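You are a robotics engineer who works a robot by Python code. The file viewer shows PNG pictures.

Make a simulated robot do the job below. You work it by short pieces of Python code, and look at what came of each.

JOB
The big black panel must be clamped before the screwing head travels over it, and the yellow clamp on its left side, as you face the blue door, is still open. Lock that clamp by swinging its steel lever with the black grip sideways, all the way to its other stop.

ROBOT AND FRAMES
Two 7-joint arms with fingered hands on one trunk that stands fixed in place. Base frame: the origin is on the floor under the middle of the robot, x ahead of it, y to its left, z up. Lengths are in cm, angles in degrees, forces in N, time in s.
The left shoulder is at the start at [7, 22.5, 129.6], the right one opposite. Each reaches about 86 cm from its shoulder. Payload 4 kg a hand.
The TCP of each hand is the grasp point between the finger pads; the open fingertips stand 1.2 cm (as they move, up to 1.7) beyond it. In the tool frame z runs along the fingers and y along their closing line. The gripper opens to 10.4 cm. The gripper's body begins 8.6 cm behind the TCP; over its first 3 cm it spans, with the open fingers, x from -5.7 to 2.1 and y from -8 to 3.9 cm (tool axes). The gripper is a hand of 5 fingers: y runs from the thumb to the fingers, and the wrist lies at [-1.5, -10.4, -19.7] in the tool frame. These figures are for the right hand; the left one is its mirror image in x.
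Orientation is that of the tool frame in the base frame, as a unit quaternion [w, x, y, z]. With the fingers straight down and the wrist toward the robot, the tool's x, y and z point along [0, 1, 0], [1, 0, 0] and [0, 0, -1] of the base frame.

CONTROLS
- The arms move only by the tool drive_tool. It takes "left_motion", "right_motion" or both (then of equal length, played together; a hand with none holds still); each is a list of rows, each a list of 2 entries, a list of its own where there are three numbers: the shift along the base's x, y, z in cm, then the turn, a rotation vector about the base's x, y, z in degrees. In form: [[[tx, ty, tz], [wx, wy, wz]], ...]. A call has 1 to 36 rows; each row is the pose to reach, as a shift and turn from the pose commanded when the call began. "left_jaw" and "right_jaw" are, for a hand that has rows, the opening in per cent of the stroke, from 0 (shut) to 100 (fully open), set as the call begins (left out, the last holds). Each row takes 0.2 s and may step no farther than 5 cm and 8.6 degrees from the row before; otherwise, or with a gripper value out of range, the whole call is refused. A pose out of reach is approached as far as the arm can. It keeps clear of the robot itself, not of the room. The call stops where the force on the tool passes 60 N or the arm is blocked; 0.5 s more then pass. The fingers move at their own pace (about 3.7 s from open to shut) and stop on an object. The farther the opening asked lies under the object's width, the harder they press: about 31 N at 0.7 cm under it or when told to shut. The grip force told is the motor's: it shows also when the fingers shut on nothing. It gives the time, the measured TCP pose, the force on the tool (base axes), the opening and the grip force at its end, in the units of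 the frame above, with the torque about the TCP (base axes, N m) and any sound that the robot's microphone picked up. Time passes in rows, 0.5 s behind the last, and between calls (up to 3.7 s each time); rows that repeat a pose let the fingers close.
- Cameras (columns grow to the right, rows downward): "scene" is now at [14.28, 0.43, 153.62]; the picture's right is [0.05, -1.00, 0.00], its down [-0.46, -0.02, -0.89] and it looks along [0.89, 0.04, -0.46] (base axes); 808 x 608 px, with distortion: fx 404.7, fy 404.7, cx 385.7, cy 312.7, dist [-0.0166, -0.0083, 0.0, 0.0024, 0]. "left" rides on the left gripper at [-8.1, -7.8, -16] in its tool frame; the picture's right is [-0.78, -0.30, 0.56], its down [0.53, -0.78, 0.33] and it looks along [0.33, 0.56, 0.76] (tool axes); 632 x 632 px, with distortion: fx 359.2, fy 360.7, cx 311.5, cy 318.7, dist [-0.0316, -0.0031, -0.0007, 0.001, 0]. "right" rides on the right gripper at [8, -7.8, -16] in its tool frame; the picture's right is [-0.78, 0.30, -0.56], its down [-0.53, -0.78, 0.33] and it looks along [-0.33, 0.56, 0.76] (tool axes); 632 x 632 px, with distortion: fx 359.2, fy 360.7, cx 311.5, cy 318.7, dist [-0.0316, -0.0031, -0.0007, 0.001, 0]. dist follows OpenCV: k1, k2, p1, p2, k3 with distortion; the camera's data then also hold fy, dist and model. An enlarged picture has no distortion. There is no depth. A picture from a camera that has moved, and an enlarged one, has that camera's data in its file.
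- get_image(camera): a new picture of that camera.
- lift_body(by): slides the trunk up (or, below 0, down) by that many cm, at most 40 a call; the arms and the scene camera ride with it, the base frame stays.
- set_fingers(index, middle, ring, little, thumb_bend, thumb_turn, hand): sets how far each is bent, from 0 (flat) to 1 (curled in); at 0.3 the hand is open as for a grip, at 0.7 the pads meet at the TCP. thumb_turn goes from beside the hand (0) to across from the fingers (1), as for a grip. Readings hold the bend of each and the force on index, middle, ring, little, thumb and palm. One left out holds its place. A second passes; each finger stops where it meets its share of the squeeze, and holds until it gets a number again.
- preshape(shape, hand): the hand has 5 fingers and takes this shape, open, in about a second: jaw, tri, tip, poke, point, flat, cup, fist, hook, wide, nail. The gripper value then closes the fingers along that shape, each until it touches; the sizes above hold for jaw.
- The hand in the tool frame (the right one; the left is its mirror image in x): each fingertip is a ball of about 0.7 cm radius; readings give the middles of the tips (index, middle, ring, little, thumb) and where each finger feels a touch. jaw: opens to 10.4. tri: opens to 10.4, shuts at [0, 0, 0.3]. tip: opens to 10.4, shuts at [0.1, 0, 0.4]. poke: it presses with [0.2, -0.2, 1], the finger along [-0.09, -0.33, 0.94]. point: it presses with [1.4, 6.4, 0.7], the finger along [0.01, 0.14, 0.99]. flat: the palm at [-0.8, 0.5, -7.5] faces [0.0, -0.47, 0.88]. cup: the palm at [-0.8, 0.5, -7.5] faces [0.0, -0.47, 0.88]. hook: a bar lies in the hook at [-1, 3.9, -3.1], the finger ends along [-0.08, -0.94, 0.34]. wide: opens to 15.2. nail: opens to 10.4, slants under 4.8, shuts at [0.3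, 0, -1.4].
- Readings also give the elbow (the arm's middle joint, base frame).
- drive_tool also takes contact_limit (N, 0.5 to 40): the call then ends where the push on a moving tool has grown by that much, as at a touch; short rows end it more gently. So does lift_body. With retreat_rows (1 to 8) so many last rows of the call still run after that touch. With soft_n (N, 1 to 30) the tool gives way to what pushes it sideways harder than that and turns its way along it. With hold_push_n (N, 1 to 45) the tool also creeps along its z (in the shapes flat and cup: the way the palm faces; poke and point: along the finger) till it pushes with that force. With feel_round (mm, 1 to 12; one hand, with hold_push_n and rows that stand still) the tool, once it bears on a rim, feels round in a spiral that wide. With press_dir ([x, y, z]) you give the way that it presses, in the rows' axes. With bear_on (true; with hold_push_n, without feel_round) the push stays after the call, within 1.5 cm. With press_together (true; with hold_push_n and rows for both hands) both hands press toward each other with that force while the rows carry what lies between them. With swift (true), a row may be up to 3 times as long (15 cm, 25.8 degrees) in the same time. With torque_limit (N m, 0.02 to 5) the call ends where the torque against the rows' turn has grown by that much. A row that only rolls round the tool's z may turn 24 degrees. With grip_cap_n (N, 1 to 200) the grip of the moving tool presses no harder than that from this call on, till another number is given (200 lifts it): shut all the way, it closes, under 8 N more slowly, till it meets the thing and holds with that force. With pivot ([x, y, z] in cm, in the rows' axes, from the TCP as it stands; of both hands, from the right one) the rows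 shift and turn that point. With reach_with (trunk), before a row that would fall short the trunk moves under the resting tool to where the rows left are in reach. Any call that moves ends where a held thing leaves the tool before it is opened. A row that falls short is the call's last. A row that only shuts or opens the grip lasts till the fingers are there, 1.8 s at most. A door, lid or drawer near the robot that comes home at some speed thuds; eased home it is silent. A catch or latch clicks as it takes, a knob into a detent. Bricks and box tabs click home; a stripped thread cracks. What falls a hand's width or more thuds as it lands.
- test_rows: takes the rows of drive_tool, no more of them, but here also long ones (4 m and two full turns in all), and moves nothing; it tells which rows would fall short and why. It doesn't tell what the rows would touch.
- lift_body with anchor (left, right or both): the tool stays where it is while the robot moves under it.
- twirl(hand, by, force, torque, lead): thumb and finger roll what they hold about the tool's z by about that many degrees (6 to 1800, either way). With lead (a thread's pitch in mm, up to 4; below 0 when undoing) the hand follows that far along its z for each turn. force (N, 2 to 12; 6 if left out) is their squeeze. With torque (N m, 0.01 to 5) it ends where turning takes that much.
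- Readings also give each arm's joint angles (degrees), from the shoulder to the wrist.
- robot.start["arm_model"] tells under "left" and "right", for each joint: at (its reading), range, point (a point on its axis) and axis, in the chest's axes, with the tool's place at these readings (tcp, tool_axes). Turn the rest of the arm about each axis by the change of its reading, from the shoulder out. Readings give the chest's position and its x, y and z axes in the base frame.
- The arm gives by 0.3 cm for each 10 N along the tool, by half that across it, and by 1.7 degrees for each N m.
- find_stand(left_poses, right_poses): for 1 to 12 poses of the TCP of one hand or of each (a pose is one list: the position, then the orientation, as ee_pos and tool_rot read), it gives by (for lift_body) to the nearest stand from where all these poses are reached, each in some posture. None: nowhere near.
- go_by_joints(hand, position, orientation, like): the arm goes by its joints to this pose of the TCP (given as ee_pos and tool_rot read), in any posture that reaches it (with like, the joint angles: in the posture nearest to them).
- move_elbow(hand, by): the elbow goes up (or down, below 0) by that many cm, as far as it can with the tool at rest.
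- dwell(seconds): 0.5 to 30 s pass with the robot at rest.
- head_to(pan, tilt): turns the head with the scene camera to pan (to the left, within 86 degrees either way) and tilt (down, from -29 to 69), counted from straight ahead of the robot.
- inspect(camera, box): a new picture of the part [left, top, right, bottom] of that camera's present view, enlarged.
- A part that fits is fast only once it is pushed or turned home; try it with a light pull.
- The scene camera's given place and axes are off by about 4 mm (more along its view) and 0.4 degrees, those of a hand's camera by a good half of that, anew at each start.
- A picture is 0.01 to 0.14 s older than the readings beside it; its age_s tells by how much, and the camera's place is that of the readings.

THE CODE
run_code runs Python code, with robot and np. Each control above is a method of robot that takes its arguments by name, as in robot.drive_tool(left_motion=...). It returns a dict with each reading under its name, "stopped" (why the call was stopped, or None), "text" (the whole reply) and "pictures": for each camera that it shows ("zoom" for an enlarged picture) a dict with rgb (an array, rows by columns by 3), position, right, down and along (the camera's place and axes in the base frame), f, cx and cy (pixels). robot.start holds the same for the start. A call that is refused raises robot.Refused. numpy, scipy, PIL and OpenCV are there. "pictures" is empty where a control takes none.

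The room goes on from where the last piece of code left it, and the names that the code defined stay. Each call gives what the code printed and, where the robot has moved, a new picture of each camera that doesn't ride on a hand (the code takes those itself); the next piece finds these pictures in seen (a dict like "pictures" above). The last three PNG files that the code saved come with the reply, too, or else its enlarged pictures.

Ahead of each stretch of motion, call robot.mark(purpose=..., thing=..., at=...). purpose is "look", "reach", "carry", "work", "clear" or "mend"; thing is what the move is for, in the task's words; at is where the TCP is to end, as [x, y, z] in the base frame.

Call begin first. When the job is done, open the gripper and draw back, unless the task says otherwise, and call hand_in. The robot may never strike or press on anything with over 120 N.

Request:
begin()

```text
The code runs in /workdir/runs/start0.
time_s: 0.0
left_ee_pos: [51.76, 21.12, 135.85]
left_tool_rot: [0.001, 0.707, 0.707, -0.001]
left_force: [-0.2, -0.4, -0.3]
left_wrist_torque: [0.0, -0.01, -0.04]
left_opening: 10.38
left_grip_force: 0.0
left_shape: jaw
left_bend: [0.3, 0.3, 0.3, 0.3, 0.3, 0.97]
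left_finger forces: [0.0, 0.0, 0.1, 0.1, 0.0, 0.0]
left_fingertips: [[-0.61, 5.81, 0.28], [1.08, 5.9, 0.45], [2.8, 6.03, -0.11], [4.27, 5.7, -1.87], [-0.01, -5.94, 0.19]]
left_joint angles: [103.2, 44.6, -57.4, 102.8, 76.4, -108.1, 51.2]
left_elbow: [30.62, 44.63, 136.4]
right_ee_pos: [54.62, -28.47, 130.19]
right_tool_rot: [0.0, 0.707, 0.707, 0.0]
right_force: [0.2, -0.4, -1.1]
right_wrist_torque: [-0.01, 0.01, 0.0]
right_opening: 10.37
right_grip_force: 0.1
right_shape: jaw
right_bend: [0.3, 0.3, 0.3, 0.3, 0.3, 0.97]
right_finger forces: [0.1, 0.0, 0.1, 0.0, 0.0, 0.0]
right_fingertips: [[0.6, 5.75, 0.37], [-1.15, 5.89, 0.38], [-2.81, 5.92, 0.01], [-4.29, 5.72, -1.94], [-0.03, -5.86, 0.16]]
right_joint angles: [90.9, 54.4, -52.9, 103.1, -108.4, 100.4, -139.7]
right_elbow: [27.36, -48.16, 131.11]
trunk travel left (down, up): [-79.1, 14.9]
chest position: [-0.15, -0.02, 129.65]
chest axes: [[1.0, 0.0002, -0.0002], [-0.0002, 1.0, 0.0], [0.0002, 0.0, 1.0]]
head pan, tilt: [2.7, 27.2]
at 0 s; pictures: scene
```

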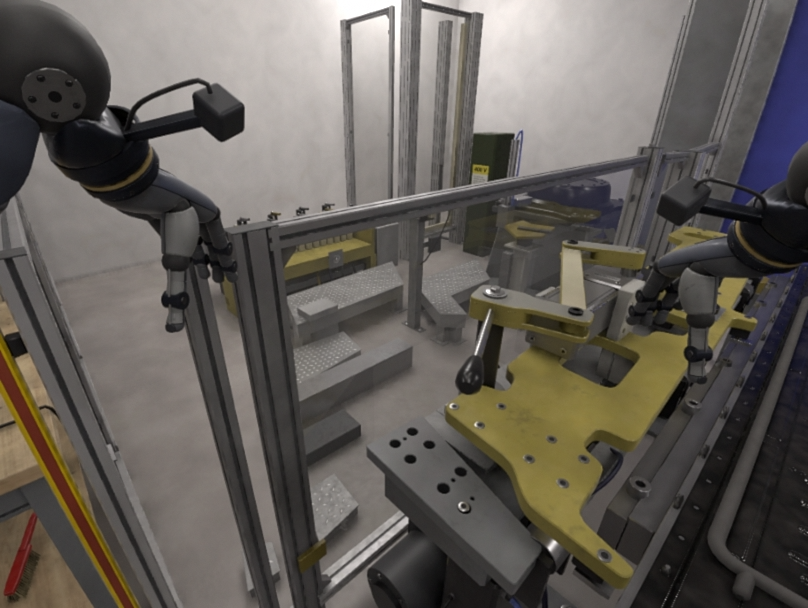

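```python
from PIL import Image
import json
print(robot.start.keys())
print(robot.start['arm_model'])
def save(p,name):
    Image.fromarray(np.asarray(p['rgb']).astype(np.uint8)).save(name)
def info(p):
    return {k:v for k,v in p.items() if k!='rgb'}
S0=robot.start['pictures']['scene']
print(info(S0))
z=robot.inspect(camera='scene',box=[430,200,690,420])
print(z['pictures'].keys())
Z0=z['pictures']['zoom']; print(info(Z0), Z0['rgb'].shape)
save(Z0,'z0.png')
L0=robot.get_image(camera='left')['pictures']['left']; save(L0,'l0.png'); print(info(L0))
R0=robot.get_image(camera='right')['pictures']['right']; save(R0,'r0.png'); print(info(R0))
```

```text
dict_keys(['stopped', 'text', 'time_s', 'left_ee_pos', 'left_tool_rot', 'left_force', 'left_wrist_torque', 'left_opening', 'left_grip_force', 'left_shape', 'left_bend', 'left_finger forces', 'left_fingertips', 'left_joint angles', 'left_elbow', 'right_ee_pos', 'right_tool_rot', 'right_force', 'right_wrist_torque', 'right_opening', 'right_grip_force', 'right_shape', 'right_bend', 'right_finger forces', 'right_fingertips', 'right_joint angles', 'right_elbow', 'trunk travel left (down, up)', 'chest position', 'chest axes', 'head pan, tilt', 'pictures', 'arm_model'])
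{'left': {'at': [103.16, 44.63, -57.43, 102.79, 76.42, -108.06, 51.22], 'range': [[-66.0, 170.0], [-23.0, 147.0], [-147.0, 147.0], [2.0, 144.0], [-164.0, 164.0], [-115.0, 115.0], [-172.0, 172.0]], 'point': [[6.97, 15.5, 0.01], [6.97, 22.5, 0.01], [13.83, 29.46, 1.61], [30.75, 44.49, 6.68], [35.17, 38.25, 13.3], [41.26, 22.64, 26.1], [44.57, 22.64, 21.7]], 'axis': [[0.0, -1.0, 0.0], [-0.2279, 0.0, 0.9737], [-0.6929, -0.7026, -0.1621], [0.5603, -0.3832, -0.7343], [-0.2891, 0.7403, -0.6069], [-0.6229, -0.6269, -0.468], [-0.6015, 0.0012, 0.7989]], 'slides': [False, False, False, False, False, False, False], 'tcp': [51.7, 21.11, 6.37], 'tool_axes': [[0.0001, 1.0, -0.0014], [1.0, -0.0001, -0.0004], [-0.0004, -0.0014, -1.0]]}, 'right': {'at': [90.92, 54.39, -52.89, 103.1, -108.38, 100.4, -139.67], 'range': [[-66.0, 170.0], [-23.0, 147.0], [-147.0, 147.0], [2.0, 144.0], [-164.0, 164.0], [-115.0, 115.0], [-172.0, 172.0]], 'point': [[6.97, -15.5, 0.01], [6.97, -22.5, 0.01], [12.74, -30.55, 0.1], [27.46, -48.4, 1.55], [33.75, -43.45, 7.75], [44.08, -30.04, 20.31], [47.39, -30.04, 15.92]], 'axis': [[0.0, -1.0, 0.0], [0.0162, 0.0, -0.9999], [0.5822, -0.813, 0.0095], [-0.5033, -0.3513, 0.7895], [0.49, 0.6365, 0.5956], [-0.5168, 0.7623, -0.3896], [0.6021, 0.0001, -0.7984]], 'slides': [False, False, False, False, False, False, False], 'tcp': [54.53, -28.53, 0.59], 'tool_axes': [[0.0, 1.0, 0.0001], [1.0, 0.0, 0.0003], [0.0003, 0.0001, -1.0]]}}
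{'position': array([ 14.28,   0.43, 153.62]), 'right': array([ 0.0471, -0.9989,  0.    ]), 'down': array([-0.4566, -0.0215, -0.8894]), 'along': array([ 0.8884,  0.0419, -0.4571]), 'f': 404.7, 'cx': 385.7, 'cy': 312.7, 'fy': 404.7, 'dist': array([-0.0166, -0.0083,  0.    ,  0.0024,  0.    ]), 'model': 'radial', 'age_s': 0.026}
dict_keys(['zoom'])
{'position': array([ 14.28,   0.43, 153.62]), 'right': array([ 0.0471, -0.9989,  0.    ]), 'down': array([-0.4566, -0.0215, -0.8894]), 'along': array([ 0.8884,  0.0419, -0.4571]), 'f': 1108.6, 'cx': -77.2, 'cy': 312.0, 'age_s': 0.026} (609, 808, 3)
{'position': array([ 43.87,  13.2 , 151.96]), 'right': array([-0.2962, -0.7768, -0.5557]), 'down': array([-0.7769,  0.5344, -0.3329]), 'along': array([ 0.5556,  0.3331, -0.7618]), 'f': 359.2, 'cx': 311.5, 'cy': 318.7, 'fy': 360.7, 'dist': array([-0.0316, -0.0031, -0.0007,  0.001 ,  0.    ]), 'model': 'radial', 'age_s': 0.027}
{'position': array([ 46.67, -20.5 , 145.99]), 'right': array([ 0.2961, -0.7766,  0.5561]), 'down': array([-0.7757, -0.5352, -0.3344]), 'along': array([ 0.5573, -0.3324, -0.7609]), 'f': 359.2, 'cx': 311.5, 'cy': 318.7, 'fy': 360.7, 'dist': array([-0.0316, -0.0031, -0.0007,  0.001 ,  0.    ]), 'model': 'radial', 'age_s': 0.033}
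at 0 s; pictures: z0.png, l0.png, r0.png
```

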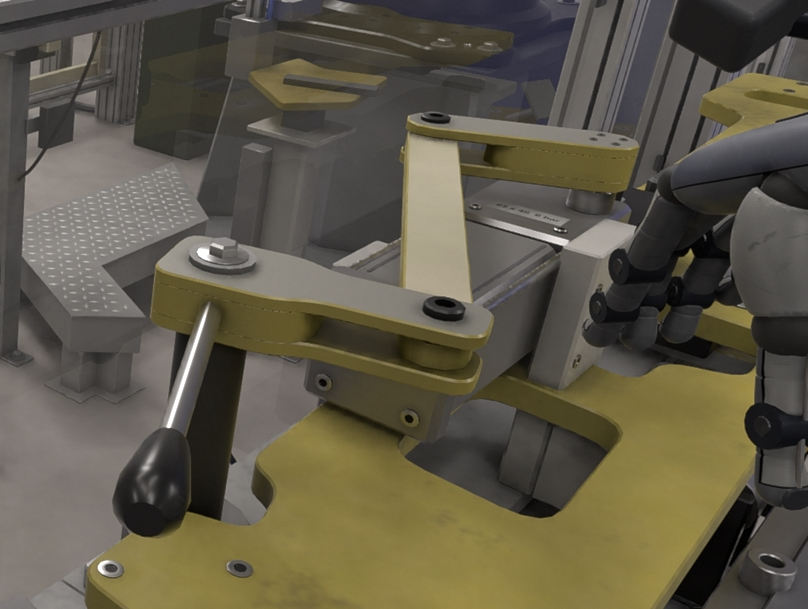

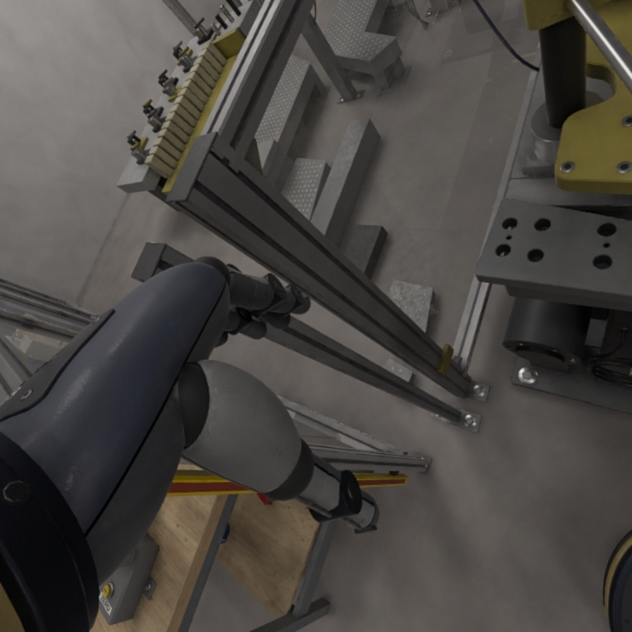

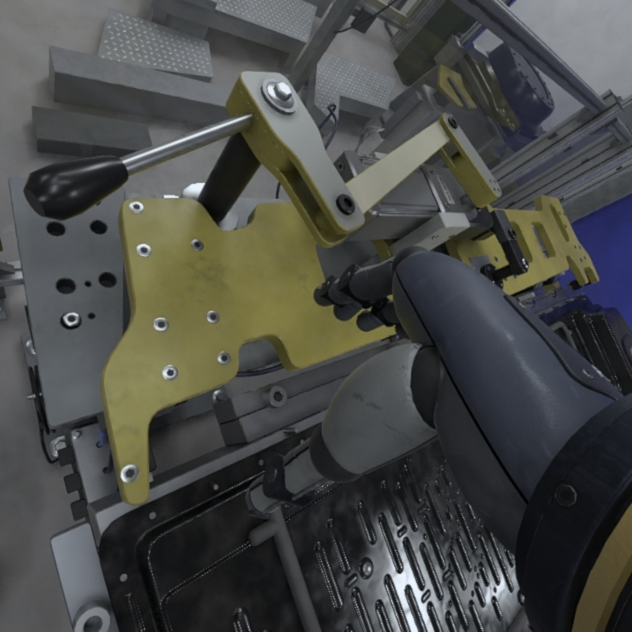

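```python
import cv2
def ray(p,uv):
    u,v=uv
    f=p['f']; fy=p.get('fy',f)
    if p.get('dist') is not None:
        K=np.array([[f,0,p['cx']],[0,fy,p['cy']],[0,0,1]])
        x,y=cv2.undistortPoints(np.array([[[u,v]]],float),K,np.array(p['dist'],float))[0,0]
    else:
        x=(u-p['cx'])/f; y=(v-p['cy'])/fy
    d=x*np.array(p['right'])+y*np.array(p['down'])+np.array(p['along'])
    return np.array(p['position'],float), d/np.linalg.norm(d)
def tri(*obs):
    A=np.zeros((3,3));b=np.zeros(3);rs=[]
    for p,uv in obs:
        o,d=ray(p,uv); M=np.eye(3)-np.outer(d,d); A+=M;b+=M@o; rs.append((o,d))
    X=np.linalg.solve(A,b)
    return X.round(2),[round(float(np.linalg.norm(np.cross(X-o,d))),2) for o,d in rs]
def proj(p,X):
    X=np.atleast_2d(np.array(X,float))-np.array(p['position'])
    c=np.stack([X@np.array(p['right']),X@np.array(p['down']),X@np.array(p['along'])],1)
    f=p['f']; fy=p.get('fy',f)
    K=np.array([[f,0,p['cx']],[0,fy,p['cy']],[0,0,1]])
    d=np.array(p['dist'],float) if p.get('dist') is not None else np.zeros(5)
    return cv2.projectPoints(c,np.zeros(3),np.zeros(3),K,d)[0][:,0,:]
def onz(p,uv,z):
    o,d=ray(p,uv); return (o+d*(z-o[2])/d[2]).round(2)
RZ1=robot.inspect(camera='right',box=[10,40,330,280])['pictures']['zoom']; save(RZ1,'rz1.png'); print(info(RZ1),RZ1['rgb'].shape)
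RZ2=robot.inspect(camera='right',box=[290,60,610,330])['pictures']['zoom']; save(RZ2,'rz2.png'); print(info(RZ2),RZ2['rgb'].shape)
Z1=robot.inspect(camera='scene',box=[560,170,808,420])['pictures']['zoom']; save(Z1,'z1.png')
```

```text
{'position': array([ 46.67, -20.5 , 145.99]), 'right': array([ 0.2961, -0.7766,  0.5561]), 'down': array([-0.7757, -0.5352, -0.3344]), 'along': array([ 0.5573, -0.3324, -0.7609]), 'f': 672.5, 'cx': 597.0, 'cy': 626.0, 'age_s': 0.033} (632, 632, 3)
{'position': array([ 46.67, -20.5 , 145.99]), 'right': array([ 0.2961, -0.7766,  0.5561]), 'down': array([-0.7757, -0.5352, -0.3344]), 'along': array([ 0.5573, -0.3324, -0.7609]), 'f': 680.1, 'cx': 41.6, 'cy': 559.7, 'age_s': 0.033} (632, 632, 3)
at 0 s; pictures: rz1.png, rz2.png, z1.png
```

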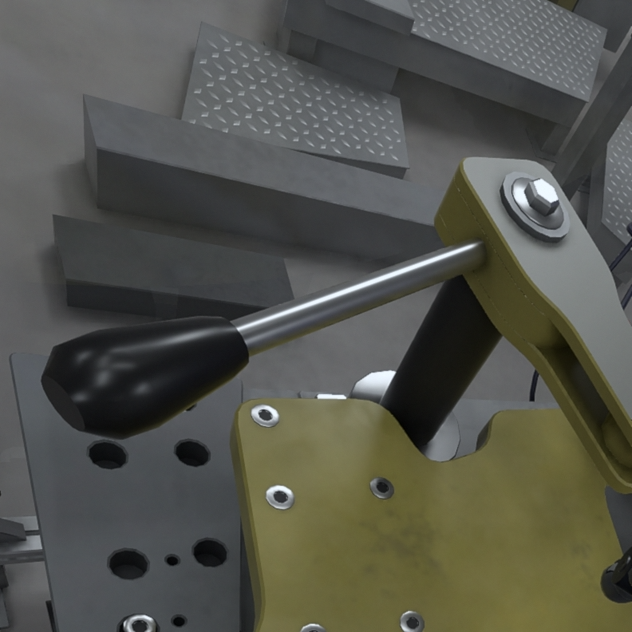

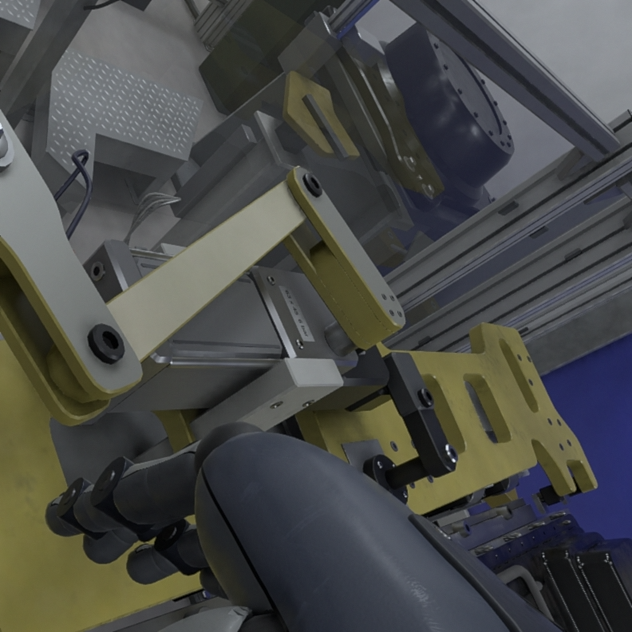

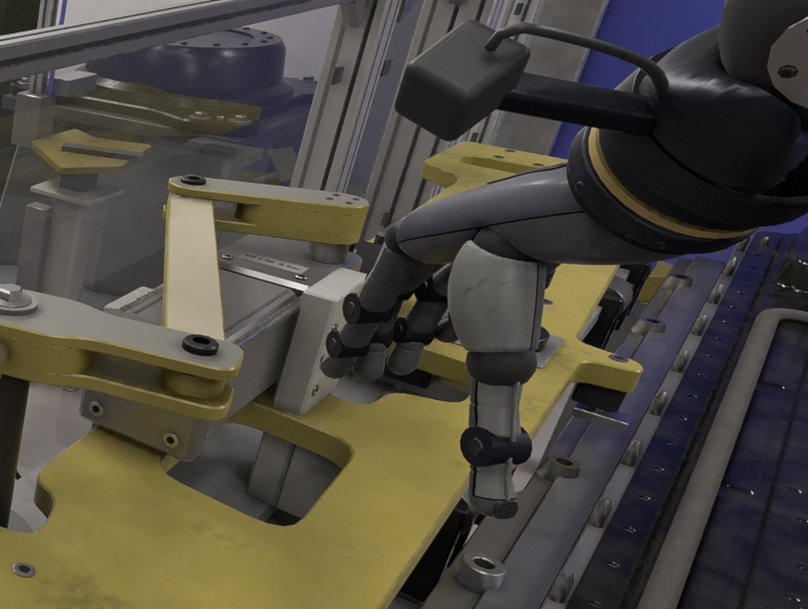

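```python
pts={
'bolt_top':((Z0,(224,244)),(RZ1,(542,193))),
'washer':((Z0,(222.5,257)),(RZ1,(535,206))),
'rod_root':((Z0,(211,305)),(RZ1,(481,253))),
'rod_knob':((Z0,(172,432)),(RZ1,(238,337))),
'knob_end':((Z0,(145,519)),(RZ1,(62,403))),
'pin1':((Z0,(444,303)),(RZ2,(108,342))),
'pin2':((Z0,(435,116)),(RZ2,(313,184))),
'arm2_holes':((Z0,(610,140)),(RZ2,(391,305))),
'screwA':((Z0,(110,569)),(RZ1,(264,415))),
'screwB':((Z0,(239,568)),(RZ1,(381,488))),
'screw_far':((S0,(604,555)),(R0,(128,473))),
'grey_screw':((S0,(464,507)),(R0,(71,320))),
'screwC':((S0,(563,483)),(R0,(169,372))),
'screwD':((S0,(584,459)),(R0,(224,358))),
}
P={}
for k,o in pts.items():
    X,e=tri(*o);P[k]=X;print(k,X,e)
```

```text
bolt_top [ 88.11 -17.56 121.94] [0.3, 0.3]
washer [ 88.3  -17.6  120.87] [0.34, 0.34]
rod_root [ 84.95 -16.53 118.42] [0.12, 0.12]
rod_knob [ 68.53 -11.25 118.47] [0.19, 0.19]
knob_end [ 61.4   -8.78 117.76] [0.28, 0.28]
pin1 [ 81.01 -30.5  121.03] [0.31, 0.31]
pin2 [118.4  -43.14 122.54] [0.42, 0.42]
arm2_holes [107.09 -53.01 124.25] [0.64, 0.64]
screwA [ 78.47  -9.98 100.17] [0.4, 0.4]
screwB [ 79.03 -19.37 100.13] [0.41, 0.41]
screw_far [ 48.99 -27.1   99.68] [0.4, 0.4]
grey_screw [ 64.   -11.1   89.02] [0.39, 0.39]
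screwC [ 60.84 -25.44  99.8 ] [0.48, 0.48]
screwD [ 66.32 -30.9   99.49] [0.48, 0.48]
at 0 s; pictures: none, as the robot has not moved
```

```python
Z2=robot.inspect(camera='scene',box=[200,170,420,330])['pictures']['zoom']; save(Z2,'z2.png')
LZ1=robot.inspect(camera='left',box=[120,0,400,280])['pictures']['zoom']; save(LZ1,'lz1.png')
LZ2=robot.inspect(camera='left',box=[400,0,632,232])['pictures']['zoom']; save(LZ2,'lz2.png')
```

```text
at 0 s; pictures: z2.png, lz1.png, lz2.png
```

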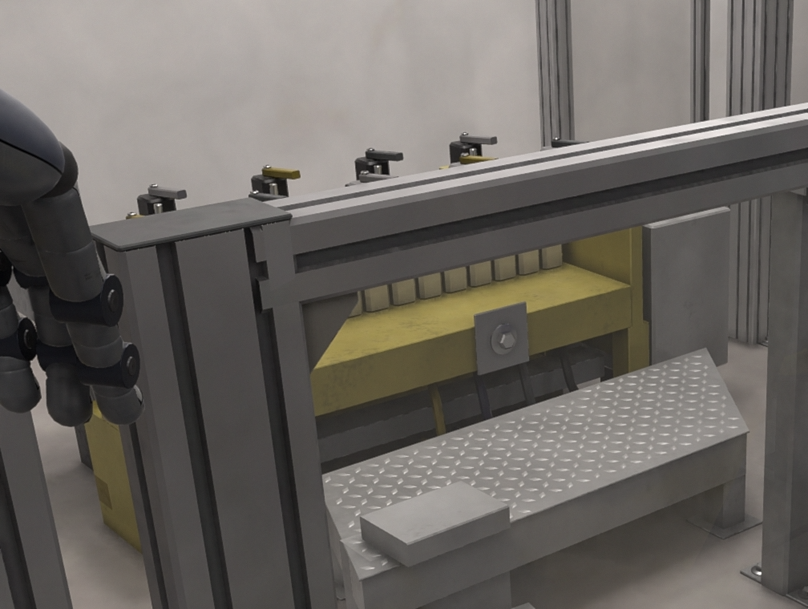

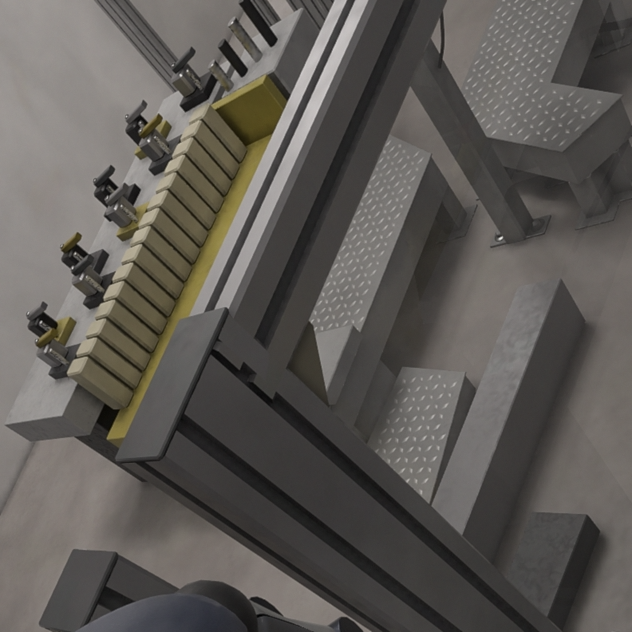

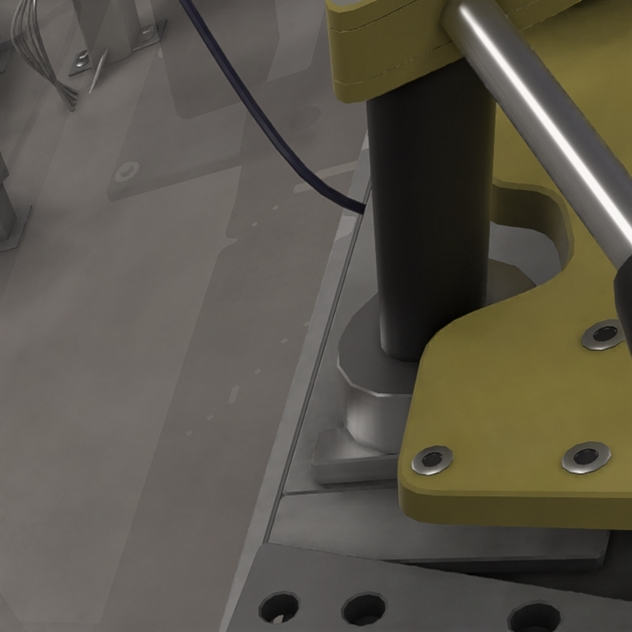

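```python
print('post c1',tri((Z2,(291,214)),(LZ1,(227,309))))
print('post c2',tri((Z2,(121,249)),(LZ1,(161,457))))
print('post c3',tri((Z2,(250,198)),(LZ1,(179,320))))
print('screwA',tri((Z0,(110,569)),(RZ1,(264,415)),(LZ2,(432,459))))
print('screwB',tri((Z0,(239,568)),(RZ1,(381,488)),(LZ2,(604,334))))
print('root',tri((Z0,(211,305)),(RZ1,(481,253)),(LZ2,(466,8))))
zf=tri((Z2,(291,214)),(LZ1,(227,309)))[0][2]
for uv in [(280,226),(420,198),(550,175),(640,157)]:
    print(uv,onz(S0,uv,zf))
Z3=robot.inspect(camera='scene',box=[540,220,675,322])['pictures']['zoom']; save(Z3,'z3.png')
RZ3=robot.inspect(camera='right',box=[410,100,560,290])['pictures']['zoom']; save(RZ3,'rz3.png')
Z4=robot.inspect(camera='scene',box=[440,275,610,402])['pictures']['zoom']; save(Z4,'z4.png')
```

```text
post c1 (array([ 86.47,  23.72, 134.05]), [0.17, 0.17])
post c2 (array([ 79.51,  29.66, 134.27]), [0.16, 0.16])
post c3 (array([ 90.37,  27.07, 133.84]), [0.17, 0.17])
screwA (array([ 77.99, -10.03, 100.59]), [0.35, 0.5, 0.16])
screwB (array([ 78.52, -19.34, 100.6 ]), [0.36, 0.5, 0.14])
root (array([ 84.98, -16.47, 118.21]), [0.15, 0.26, 0.34])
(280, 226) [ 85.97  23.14 134.05]
(420, 198) [111.96  -3.06 134.05]
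(550, 175) [149.9  -45.1  134.05]
(640, 157) [ 205.77 -101.24  134.05]
at 0 s; pictures: z3.png, rz3.png, z4.png
```

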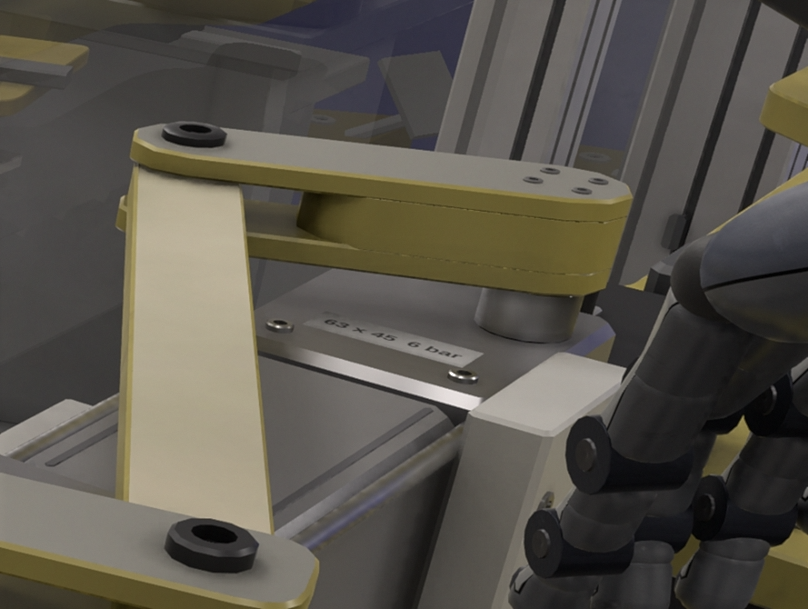

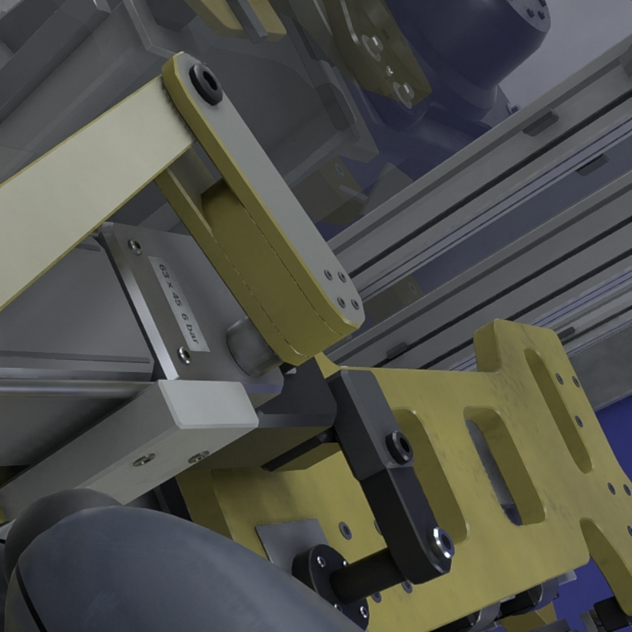

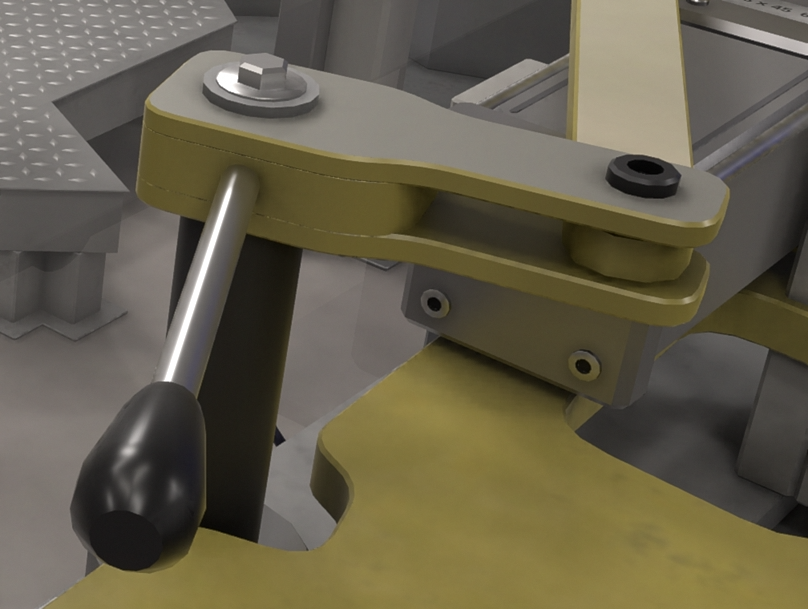

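```python
print('pin2',tri((Z3,(195,129)),(RZ3,(209,81))))
for a,b in [((533,180),(328,274)),((550,171),(341,277)),((598,181),(355,304)),((581,191),(341,303))]:
    print(tri((Z3,a),(RZ3,b)), onz(Z3,a,120.4), onz(RZ3,b,120.4))
print(onz(Z3,(195,129),121.1),onz(RZ3,(209,81),121.1))
print('pin1',tri((Z4,(644,167)),(RZ2,(108,342))),onz(Z4,(644,167),121.1),onz(RZ2,(108,342),121.1))
print('bolt',tri((Z4,(263,62)),(RZ1,(542,193))))
print('label screws',tri((Z3,(279,325)),(RZ3,(135,247))),tri((Z3,(463,375)),(RZ3,(185,355))))
```

```text
pin2 (array([117.91, -43.01, 122.79]), [0.44, 0.44])
(array([110.28, -53.46, 123.24]), [0.58, 0.58]) [117.44 -57.89 120.4 ] [120.   -58.07 120.4 ]
(array([110.49, -54.16, 123.55]), [0.56, 0.56]) [118.75 -59.25 120.4 ] [121.23 -59.4  120.4 ]
(array([111.19, -56.51, 122.93]), [0.59, 0.59]) [117.43 -60.66 120.4 ] [119.94 -60.88 120.4 ]
(array([111.26, -56.  , 122.44]), [0.57, 0.57]) [116.01 -59.23 120.4 ] [118.4  -59.44 120.4 ]
[122.01 -44.86 121.1 ] [124.66 -45.02 121.1 ]
pin1 (array([ 81.03, -30.51, 121.  ]), [0.32, 0.32]) [ 80.31 -30.47 121.1 ] [ 81.31 -30.33 121.1 ]
bolt (array([ 88.1 , -17.55, 122.  ]), [0.25, 0.25])
label screws (array([115.79, -47.39, 114.58]), [0.55, 0.55]) (array([112.66, -54.01, 113.59]), [0.62, 0.62])
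at 0 s; pictures: none, as the robot has not moved
```

```python
robot.mark(purpose='look',thing='black panel, blue door and yellow clamp',at=[54.6,-28.5,130.2])
r=robot.head_to(pan=-32,tilt=30)
print(r['text'])
S1=robot.get_image(camera='scene')['pictures']['scene']; print(info(S1))
```

```text
time_s: 1.4
left_ee_pos: [51.76, 21.11, 135.85]
left_tool_rot: [0.001, 0.707, 0.707, -0.001]
left_force: [-0.1, -0.6, 0.3]
left_wrist_torque: [0.01, 0.02, -0.02]
left_opening: 10.38
left_grip_force: 0.0
left_shape: jaw
left_bend: [0.3, 0.3, 0.3, 0.3, 0.3, 0.97]
left_finger forces: [0.0, 0.0, 0.0, 0.1, 0.1, 0.0]
left_fingertips: [[-0.61, 5.81, 0.28], [1.08, 5.9, 0.45], [2.8, 6.03, -0.11], [4.27, 5.7, -1.87], [-0.01, -5.94, 0.19]]
left_joint angles: [103.2, 44.6, -57.4, 102.8, 76.4, -108.1, 51.2]
left_elbow: [30.62, 44.63, 136.4]
right_ee_pos: [54.61, -28.48, 130.19]
right_tool_rot: [0.0, 0.707, 0.707, 0.0]
right_force: [-0.2, -0.7, -0.2]
right_wrist_torque: [0.03, 0.03, 0.0]
right_opening: 10.37
right_grip_force: 0.1
right_shape: jaw
right_bend: [0.3, 0.3, 0.3, 0.3, 0.3, 0.97]
right_finger forces: [0.1, 0.1, 0.0, 0.0, 0.1, 0.1]
right_fingertips: [[0.6, 5.75, 0.37], [-1.15, 5.89, 0.38], [-2.81, 5.92, 0.01], [-4.29, 5.72, -1.94], [-0.03, -5.86, 0.16]]
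right_joint angles: [90.9, 54.4, -52.9, 103.1, -108.4, 100.4, -139.7]
right_elbow: [27.36, -48.16, 131.11]
trunk travel left (down, up): [-79.1, 14.9]
chest position: [-0.16, -0.02, 129.65]
chest axes: [[1.0, 0.0, -0.0002], [0.0, 1.0, 0.0], [0.0002, 0.0, 1.0]]
head pan, tilt: [-31.9, 30.1]
{'position': array([ 12.79,  -4.85, 153.16]), 'right': array([-5.290e-01, -8.486e-01,  1.000e-04]), 'down': array([-0.4254,  0.2651, -0.8653]), 'along': array([ 0.7343, -0.4578, -0.5013]), 'f': 404.7, 'cx': 385.7, 'cy': 312.7, 'fy': 404.7, 'dist': array([-0.0166, -0.0083,  0.    ,  0.0024,  0.    ]), 'model': 'radial', 'age_s': 0.03}
at 1 s; pictures: scene
```

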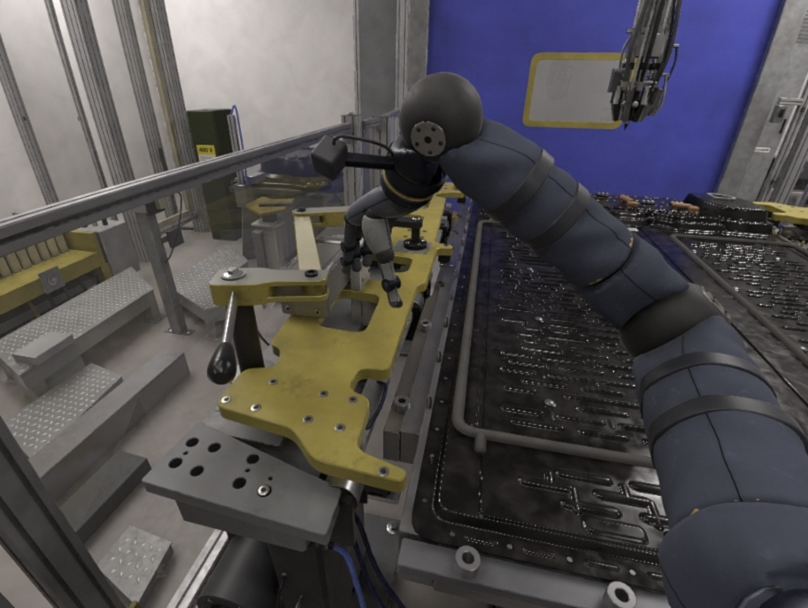

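```python
Z5=robot.inspect(camera='scene',box=[180,180,480,405])['pictures']['zoom']; save(Z5,'z5.png')
Z6=robot.inspect(camera='scene',box=[170,255,350,390])['pictures']['zoom']; save(Z6,'z6.png')
Z7=robot.inspect(camera='scene',box=[640,160,808,286])['pictures']['zoom']; save(Z7,'z7.png')
```

```text
at 1 s; pictures: z5.png, z6.png, z7.png
```

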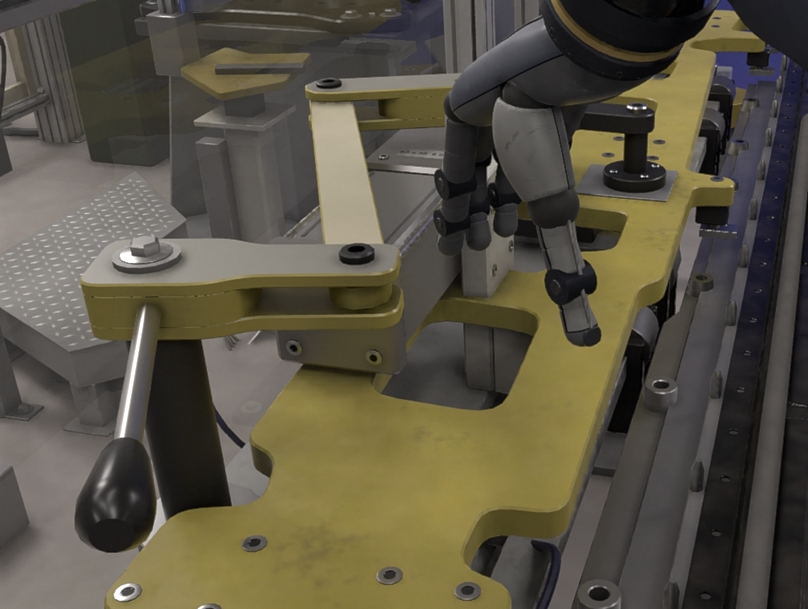

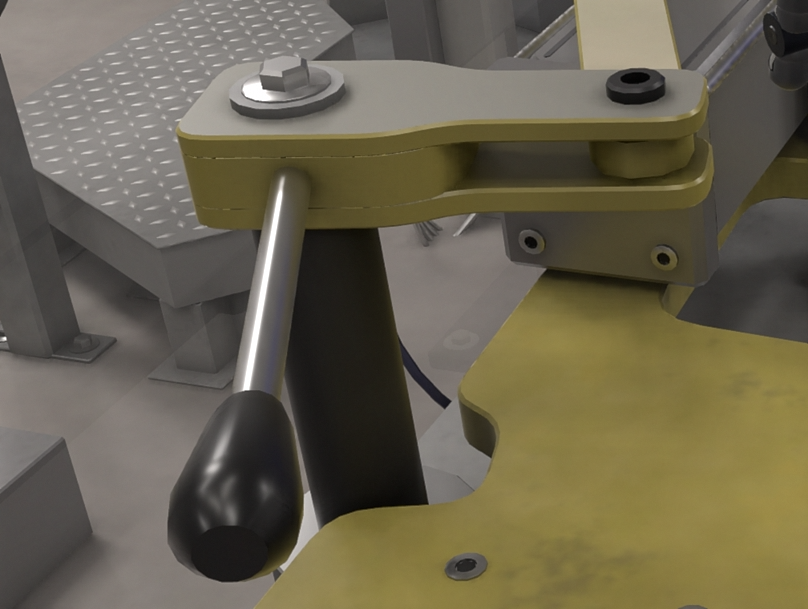

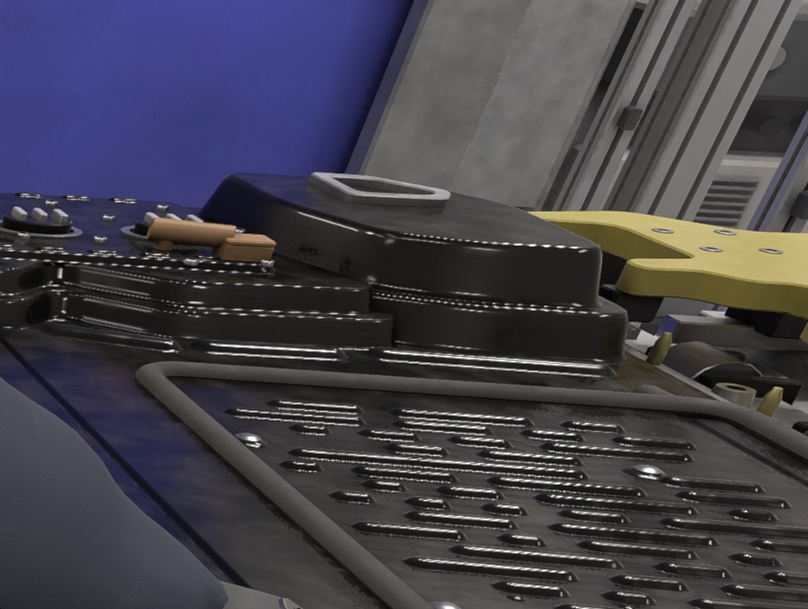

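```python
from scipy.spatial.transform import Rotation as Rot, Slerp
print('end',tri((Z6,(229,553)),(Z4,(125,540)),(RZ1,(62,403))))
print('neck',tri((Z6,(254,398)),(Z4,(174,388)),(RZ1,(238,337))))
print('root',tri((Z6,(290,182)),(Z4,(240,178)),(RZ1,(481,253)),(LZ2,(466,8))))
print('bolt',tri((Z6,(284,63)),(Z4,(263,62)),(RZ1,(542,193))))
X,e=tri((Z6,(235,513)),(Z4,(138,503)),(RZ1,(108,383)));print('widest',X,e)
print('dia',135/Z6['f']*np.linalg.norm(X-Z6['position']))
def q2R(q): return Rot.from_quat([q[1],q[2],q[3],q[0]])
def R2q(R): q=R.as_quat(); return [q[3],q[0],q[1],q[2]]
A=np.array([88.1,-17.6,118.3])
def toolR(az,phi,roll=0):
    a=np.radians(az);p=np.radians(phi)
    z=np.array([np.cos(a)*np.cos(p),np.sin(a)*np.cos(p),-np.sin(p)])
    y=np.array([np.sin(a),-np.cos(a),0]); x=np.cross(y,z)
    return Rot.from_matrix(np.stack([x,y,z],1))*Rot.from_euler('z',roll,degrees=True)
def knob(th,r=25.8): return A+r*np.array([np.cos(np.radians(th)),np.sin(np.radians(th)),0])
p0=np.array(r['right_ee_pos']);R0r=q2R(r['right_tool_rot'])
def row(p,R,p0,R0): return [[float(v) for v in (p-p0)],[float(v) for v in (R*R0.inv()).as_rotvec(degrees=True)]]
for phi in [30,45,60,75,90]:
    rows=[]
    Rg=toolR(-18,phi); g=knob(162)
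    rows.append(row(g-8*Rg.as_matrix()[:,2],Rg,p0,R0r))
    for th in [162,180,200,220,240,255]:
        rows.append(row(knob(th),toolR(th-180,phi),p0,R0r))
    t=robot.test_rows(right_motion=rows)
    print(phi,t['text'])
```

```text
end (array([ 61.5 ,  -8.65, 117.65]), [0.16, 0.34, 0.2])
neck (array([ 68.61, -11.17, 118.42]), [0.16, 0.25, 0.14])
root (array([ 85.05, -16.42, 118.02]), [0.22, 0.23, 0.37, 0.22])
bolt (array([ 88.17, -17.52, 121.98]), [0.06, 0.27, 0.23])
widest [ 63.2   -9.23 117.84] [0.15, 0.38, 0.26]
dia 4.642271126691261
30 right hand would fall short: row 7 (row 7: the arm is stretched; short by 2.8 cm and 7.0 degrees; no clear posture reaches the last pose from here; it does with the tool turned by [-4.0, -14.0, -26.0] degrees about the base axes; with reach_with the robot looks for a place from which the rows are in reach)
right fingertips at the last pose, as now bent (base frame): [[87.1, -43.5, 118.6], [87.0, -44.3, 117.1], [86.7, -45.5, 115.8], [85.9, -47.7, 115.5], [75.7, -40.9, 118.2]]
45 right hand would fall short: row 7 (row 7: joint 7 at its end (1 is at the shoulder); short by 2.8 cm and 7.0 degrees; no clear posture reaches the last pose from here; it does with the tool turned by [-5.0, -20.0, -21.0] degrees about the base axes; with reach_with the robot looks for a place from which the rows are in reach)
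right fingertips at the last pose, as now bent (base frame): [[87.1, -43.5, 118.5], [86.9, -44.6, 117.2], [86.6, -46.0, 116.3], [85.7, -48.3, 116.6], [75.7, -40.9, 118.1]]
60 right hand would fall short: row 7 (row 7: joint 7 at its end (1 is at the shoulder); short by 2.8 cm and 6.0 degrees; no clear posture reaches the last pose from here; it does with the tool turned by [-7.0, -25.0, -15.0] degrees about the base axes; with reach_with the robot looks for a place from which the rows are in reach)
right fingertips at the last pose, as now bent (base frame): [[87.1, -43.4, 118.3], [86.9, -44.8, 117.4], [86.4, -46.4, 116.9], [85.7, -48.6, 117.8], [75.7, -41.0, 118.1]]
75 right hand would fall short: row 7 (row 7: the arm is stretched; short by 2.7 cm and 6.0 degrees; no clear posture reaches the last pose from here; it does with the tool turned by [-7.0, -28.0, -8.0] degrees about the base axes; with reach_with the robot looks for a place from which the rows are in reach)
right fingertips at the last pose, as now bent (base frame): [[87.1, -43.4, 118.1], [86.8, -45.0, 117.6], [86.4, -46.7, 117.5], [85.7, -48.5, 119.0], [75.7, -41.0, 118.1]]
90 right hand would fall short: row 1, 7 (row 1: joint 3, 6 at its end (1 is at the shoulder); short by 1.1 cm and 5.0 degrees; no clear posture reaches the last pose from here; it does with the tool turned by [-8.0, -29.0, 0.0] degrees about the base axes; with reach_with the robot looks for a place from which the rows are in reach)
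right fingertips at the last pose, as now bent (base frame): [[87.1, -43.5, 118.0], [86.8, -45.2, 117.9], [86.3, -46.8, 118.3], [85.8, -48.2, 120.2], [75.7, -41.1, 118.1]]
at 1 s; pictures: scene
```

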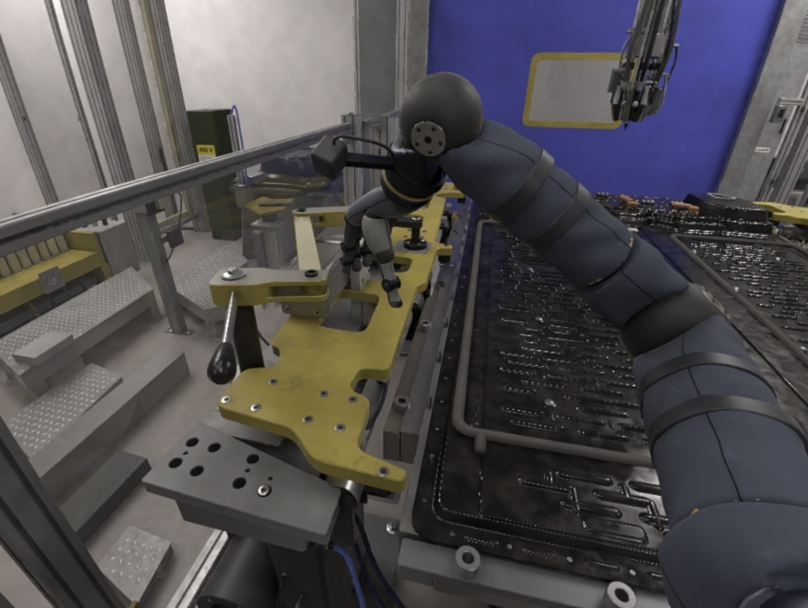

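```python
M=robot.start['arm_model']['right']
chest=np.array(r['chest position'])
def fk(q,M=M):
    R=np.eye(3);t=np.zeros(3);pts=[];axs=[]
    for i in range(7):
        p=R@np.array(M['point'][i])+t; a=R@np.array(M['axis'][i]); a/=np.linalg.norm(a)
        pts.append(p);axs.append(a)
        Ri=Rot.from_rotvec(a*np.radians(q[i]-M['at'][i])).as_matrix()
        t=Ri@(t-p)+p; R=Ri@R
    return R@np.array(M['tcp'])+t+chest, R@np.array(M['tool_axes']).T, np.array(pts)+chest,np.array(axs)
lo,hi=np.array(M['range']).T
def ik(q,p,R):
    q=np.array(q,float)
    for it in range(60):
        P_,R_,pts,axs=fk(q)
        e=np.r_[(p-P_)/30,Rot.from_matrix(R.as_matrix()@R_.T).as_rotvec()]
        if np.linalg.norm(e)<1e-4:break
        J=np.vstack([np.cross(axs,P_-pts).T/30,axs.T])
        dq=J.T@np.linalg.solve(J@J.T+1e-3*np.eye(6),e)
        q=np.clip(q+np.degrees(dq),lo,hi)
    return q,np.linalg.norm(e)
for phi in [20,35,50,65]:
    q=np.array(r['right_joint angles']); Rg=toolR(-18.5,phi); g=knob(161.5); pre=g-8*Rg.as_matrix()[:,2]
    sl=Slerp([0,1],Rot.concatenate([R0r,Rg]))
    print('phi',phi,'turn',np.degrees((Rg*R0r.inv()).magnitude()).round())
    for s in np.linspace(0,1,20): q,e=ik(q,p0+(pre-p0)*s,sl(s))
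    print(' pre',q.round(),round(e,3),fk(q)[2][[3,5]].round())
    for th in np.arange(161.5,255,3):
        q,e=ik(q,knob(th),toolR(th-180,phi))
        if round(th-161.5)%18==0: print(' ',th,q.round(),round(e,3),fk(q)[2][3].round(),fk(q)[2][5].round())
```

```text
phi 20 turn 123.0
 pre [ 118.   -8. -125.   93. -103.  115.   41.] 0.0 [[ 36. -16. 144.]
 [ 42.   9. 126.]]
  161.5 [ 112.   -7. -132.   80. -110.  107.   33.] 0.0 [ 37. -17. 141.] [ 49.   7. 124.]
  179.5 [ 122.   10. -140.  110. -127.   93.   38.] 0.0 [ 35. -27. 146.] [ 43.  -7. 124.]
  197.5 [ 125.   37. -147.  119. -159.   76.   27.] 0.0 [ 30. -41. 144.] [ 42. -21. 124.]
  215.5 [  75.   69.  -82.  107. -164.   42.  -23.] 0.083 [ 20. -53. 126.] [ 46. -35. 124.]
  233.5 [ 111.   60. -134.   76. -114.   -8.  -63.] 0.0 [ 24. -50. 135.] [ 53. -47. 124.]
  251.5 [ -66.  139.   62.   19.   17.   60. -172.] 0.932 [ 31. -43. 139.] [ 57. -57. 147.]
phi 35 turn 118.0
 pre [ 118.   -2. -117.   89. -100.  115.   24.] 0.0 [[ 36. -20. 144.]
 [ 45.   8. 133.]]
  161.5 [ 111.   -2. -123.   78. -107.  107.   18.] 0.0 [ 38. -20. 141.] [ 51.   6. 128.]
  179.5 [ 120.   18. -129.  106. -121.   94.   17.] 0.0 [ 35. -31. 144.] [ 45.  -7. 128.]
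  197.5 [ 127.   39. -139.  116. -141.   72.    4.] 0.0 [ 29. -42. 144.] [ 44. -21. 128.]
  215.5 [ 130.   54. -147.  105. -151.   38.  -15.] 0.0 [ 23. -49. 141.] [ 47. -34. 128.]
  233.5 [ 126.   50. -147.   77. -164.   -5.   -7.] 0.292 [ 25. -47. 141.] [ 55. -44. 132.]
  251.5 [  99.   36. -147.   22. -155.  -52.  -13.] 0.552 [ 34. -41. 132.] [ 62. -54. 128.]
phi 50 turn 113.0
 pre [ 118.    1. -112.   79.  -94.  115.    7.] 0.0 [[ 36. -21. 145.]
 [ 49.   7. 139.]]
  161.5 [ 111.   -0. -117.   71. -100.  108.    4.] 0.0 [ 38. -21. 140.] [ 54.   5. 132.]
  179.5 [ 118.   21. -121.   99. -111.   95.   -2.] 0.0 [ 35. -33. 143.] [ 49.  -7. 132.]
  197.5 [ 123.   41. -127.  109. -125.   77.  -20.] 0.0 [ 29. -43. 143.] [ 47. -20. 132.]
  215.5 [ 124.   55. -131.  100. -126.   50.  -48.] 0.0 [ 24. -49. 140.] [ 50. -32. 132.]
  233.5 [ 117.   54. -130.   74.  -85.   27. -107.] 0.0 [ 26. -48. 138.] [ 56. -43. 132.]
  251.5 [  92.   35.  -83.   17.  -60.   57. -172.] 0.574 [ 35. -40. 131.] [ 64. -51. 132.]
phi 65 turn 110.0
 pre [ 118.   -1. -113.   64.  -86.  115.  -12.] 0.0 [[ 36. -20. 145.]
 [ 55.   5. 143.]]
  161.5 [ 111.   -1. -117.   60.  -91.  108.  -12.] 0.0 [ 38. -20. 140.] [ 58.   4. 136.]
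  179.5 [ 117.   19. -119.   88.  -99.   97.  -19.] 0.0 [ 35. -31. 143.] [ 53.  -7. 136.]
  197.5 [ 121.   36. -123.   98. -111.   82.  -38.] 0.0 [ 31. -41. 143.] [ 51. -18. 136.]
  215.5 [ 121.   48. -125.   92. -113.   63.  -66.] 0.0 [ 27. -46. 141.] [ 53. -30. 136.]
  233.5 [ 113.   49. -120.   69.  -94.   45. -110.] 0.0 [ 28. -46. 138.] [ 59. -40. 136.]
  251.5 [  97.   38.  -99.   32.  -66.   51. -165.] 0.235 [ 34. -41. 133.] [ 64. -47. 134.]
at 1 s; pictures: none, as the robot has not moved
```

```python
A=np.array([88.15,-17.55,118.0])
TH0=161.6; PHI=55
Rg=toolR(TH0-180,PHI); g=knob(TH0,25.6)
pre=g-7.5*Rg.as_matrix()[:,2]
p0=np.array(r['right_ee_pos']);R0r=q2R(r['right_tool_rot'])
sl=Slerp([0,1],Rot.concatenate([R0r,Rg]))
N=21;rows=[]
ctrl=np.array([56.5,-11,130.0])
for i in range(1,N+1):
    u=i/N;s=u*u*(3-2*u)
    p=(1-s)**2*p0+2*s*(1-s)*ctrl+s*s*pre
    rows.append(row(p,sl(s),p0,R0r))
t=robot.test_rows(right_motion=rows);print(t['text'])
print({k:v for k,v in t.items() if k not in('text','pictures')})
if 'fall short' not in t['text']:
    robot.mark(purpose='reach',thing='black grip of the clamp lever',at=[float(v) for v in g])
    r=robot.drive_tool(right_motion=rows,right_jaw=100);print(r['text'])
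    R1=robot.get_image(camera='right')['pictures']['right'];save(R1,'r1.png')
    print(proj(R1,[g,[61.5,-8.65,117.65],[68.6,-11.17,118.4],[88.17,-17.52,122]]))
```

```text
every row is in reach
right fingertips at the last pose, as now bent (base frame): [[58.5, -13.9, 124.2], [57.2, -13.6, 123.1], [55.7, -13.0, 122.5], [53.5, -12.1, 123.2], [61.7, -2.6, 123.9]]
{'stopped': None, 'every row is in reach': '', 'right fingertips at the last pose, as now bent (base frame)': [[58.5, -13.9, 124.2], [57.2, -13.6, 123.1], [55.7, -13.0, 122.5], [53.5, -12.1, 123.2], [61.7, -2.6, 123.9]]}
time_s: 6.1
left_ee_pos: [51.76, 21.16, 135.83]
left_tool_rot: [0.001, 0.707, 0.707, -0.001]
left_force: [0.2, 0.8, 0.4]
left_wrist_torque: [0.01, 0.0, 0.03]
left_opening: 10.38
left_grip_force: 0.0
left_shape: jaw
left_bend: [0.3, 0.3, 0.3, 0.3, 0.3, 0.97]
left_finger forces: [0.0, 0.0, 0.0, 0.0, 0.0, 0.1]
left_fingertips: [[-0.61, 5.81, 0.28], [1.08, 5.9, 0.45], [2.8, 6.03, -0.11], [4.27, 5.7, -1.87], [-0.01, -5.94, 0.19]]
left_joint angles: [103.1, 44.6, -57.4, 102.8, 76.4, -108.0, 51.2]
left_elbow: [30.62, 44.63, 136.4]
right_ee_pos: [59.78, -8.05, 123.95]
right_tool_rot: [0.047, 0.942, -0.153, 0.295]
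right_force: [-0.3, -0.6, -0.3]
right_wrist_torque: [0.01, -0.03, 0.0]
right_opening: 10.37
right_grip_force: 0.0
right_shape: jaw
right_bend: [0.3, 0.3, 0.3, 0.3, 0.3, 0.97]
right_finger forces: [0.0, 0.0, 0.1, 0.1, 0.0, 0.0]
right_fingertips: [[0.6, 5.75, 0.37], [-1.15, 5.89, 0.38], [-2.81, 5.92, 0.01], [-4.29, 5.72, -1.94], [-0.03, -5.86, 0.16]]
right_joint angles: [120.1, 0.1, -115.7, 74.7, -88.6, 111.2, 0.9]
right_elbow: [35.93, -20.87, 145.35]
right joints allow a turn about the tool's z of: [180.0, -160.0]
trunk travel left (down, up): [-79.1, 14.9]
chest position: [-0.18, 0.02, 129.65]
chest axes: [[1.0, 0.0, 0.0], [0.0, 1.0, -0.0003], [0.0, 0.0003, 1.0]]
head pan, tilt: [-31.9, 30.1]
[[244.7522706  404.52125522]
 [278.80305707 417.42863935]
 [179.14654181 380.07591006]
 [-76.07856573 281.38778159]]
at 6 s; pictures: scene, r1.png
```

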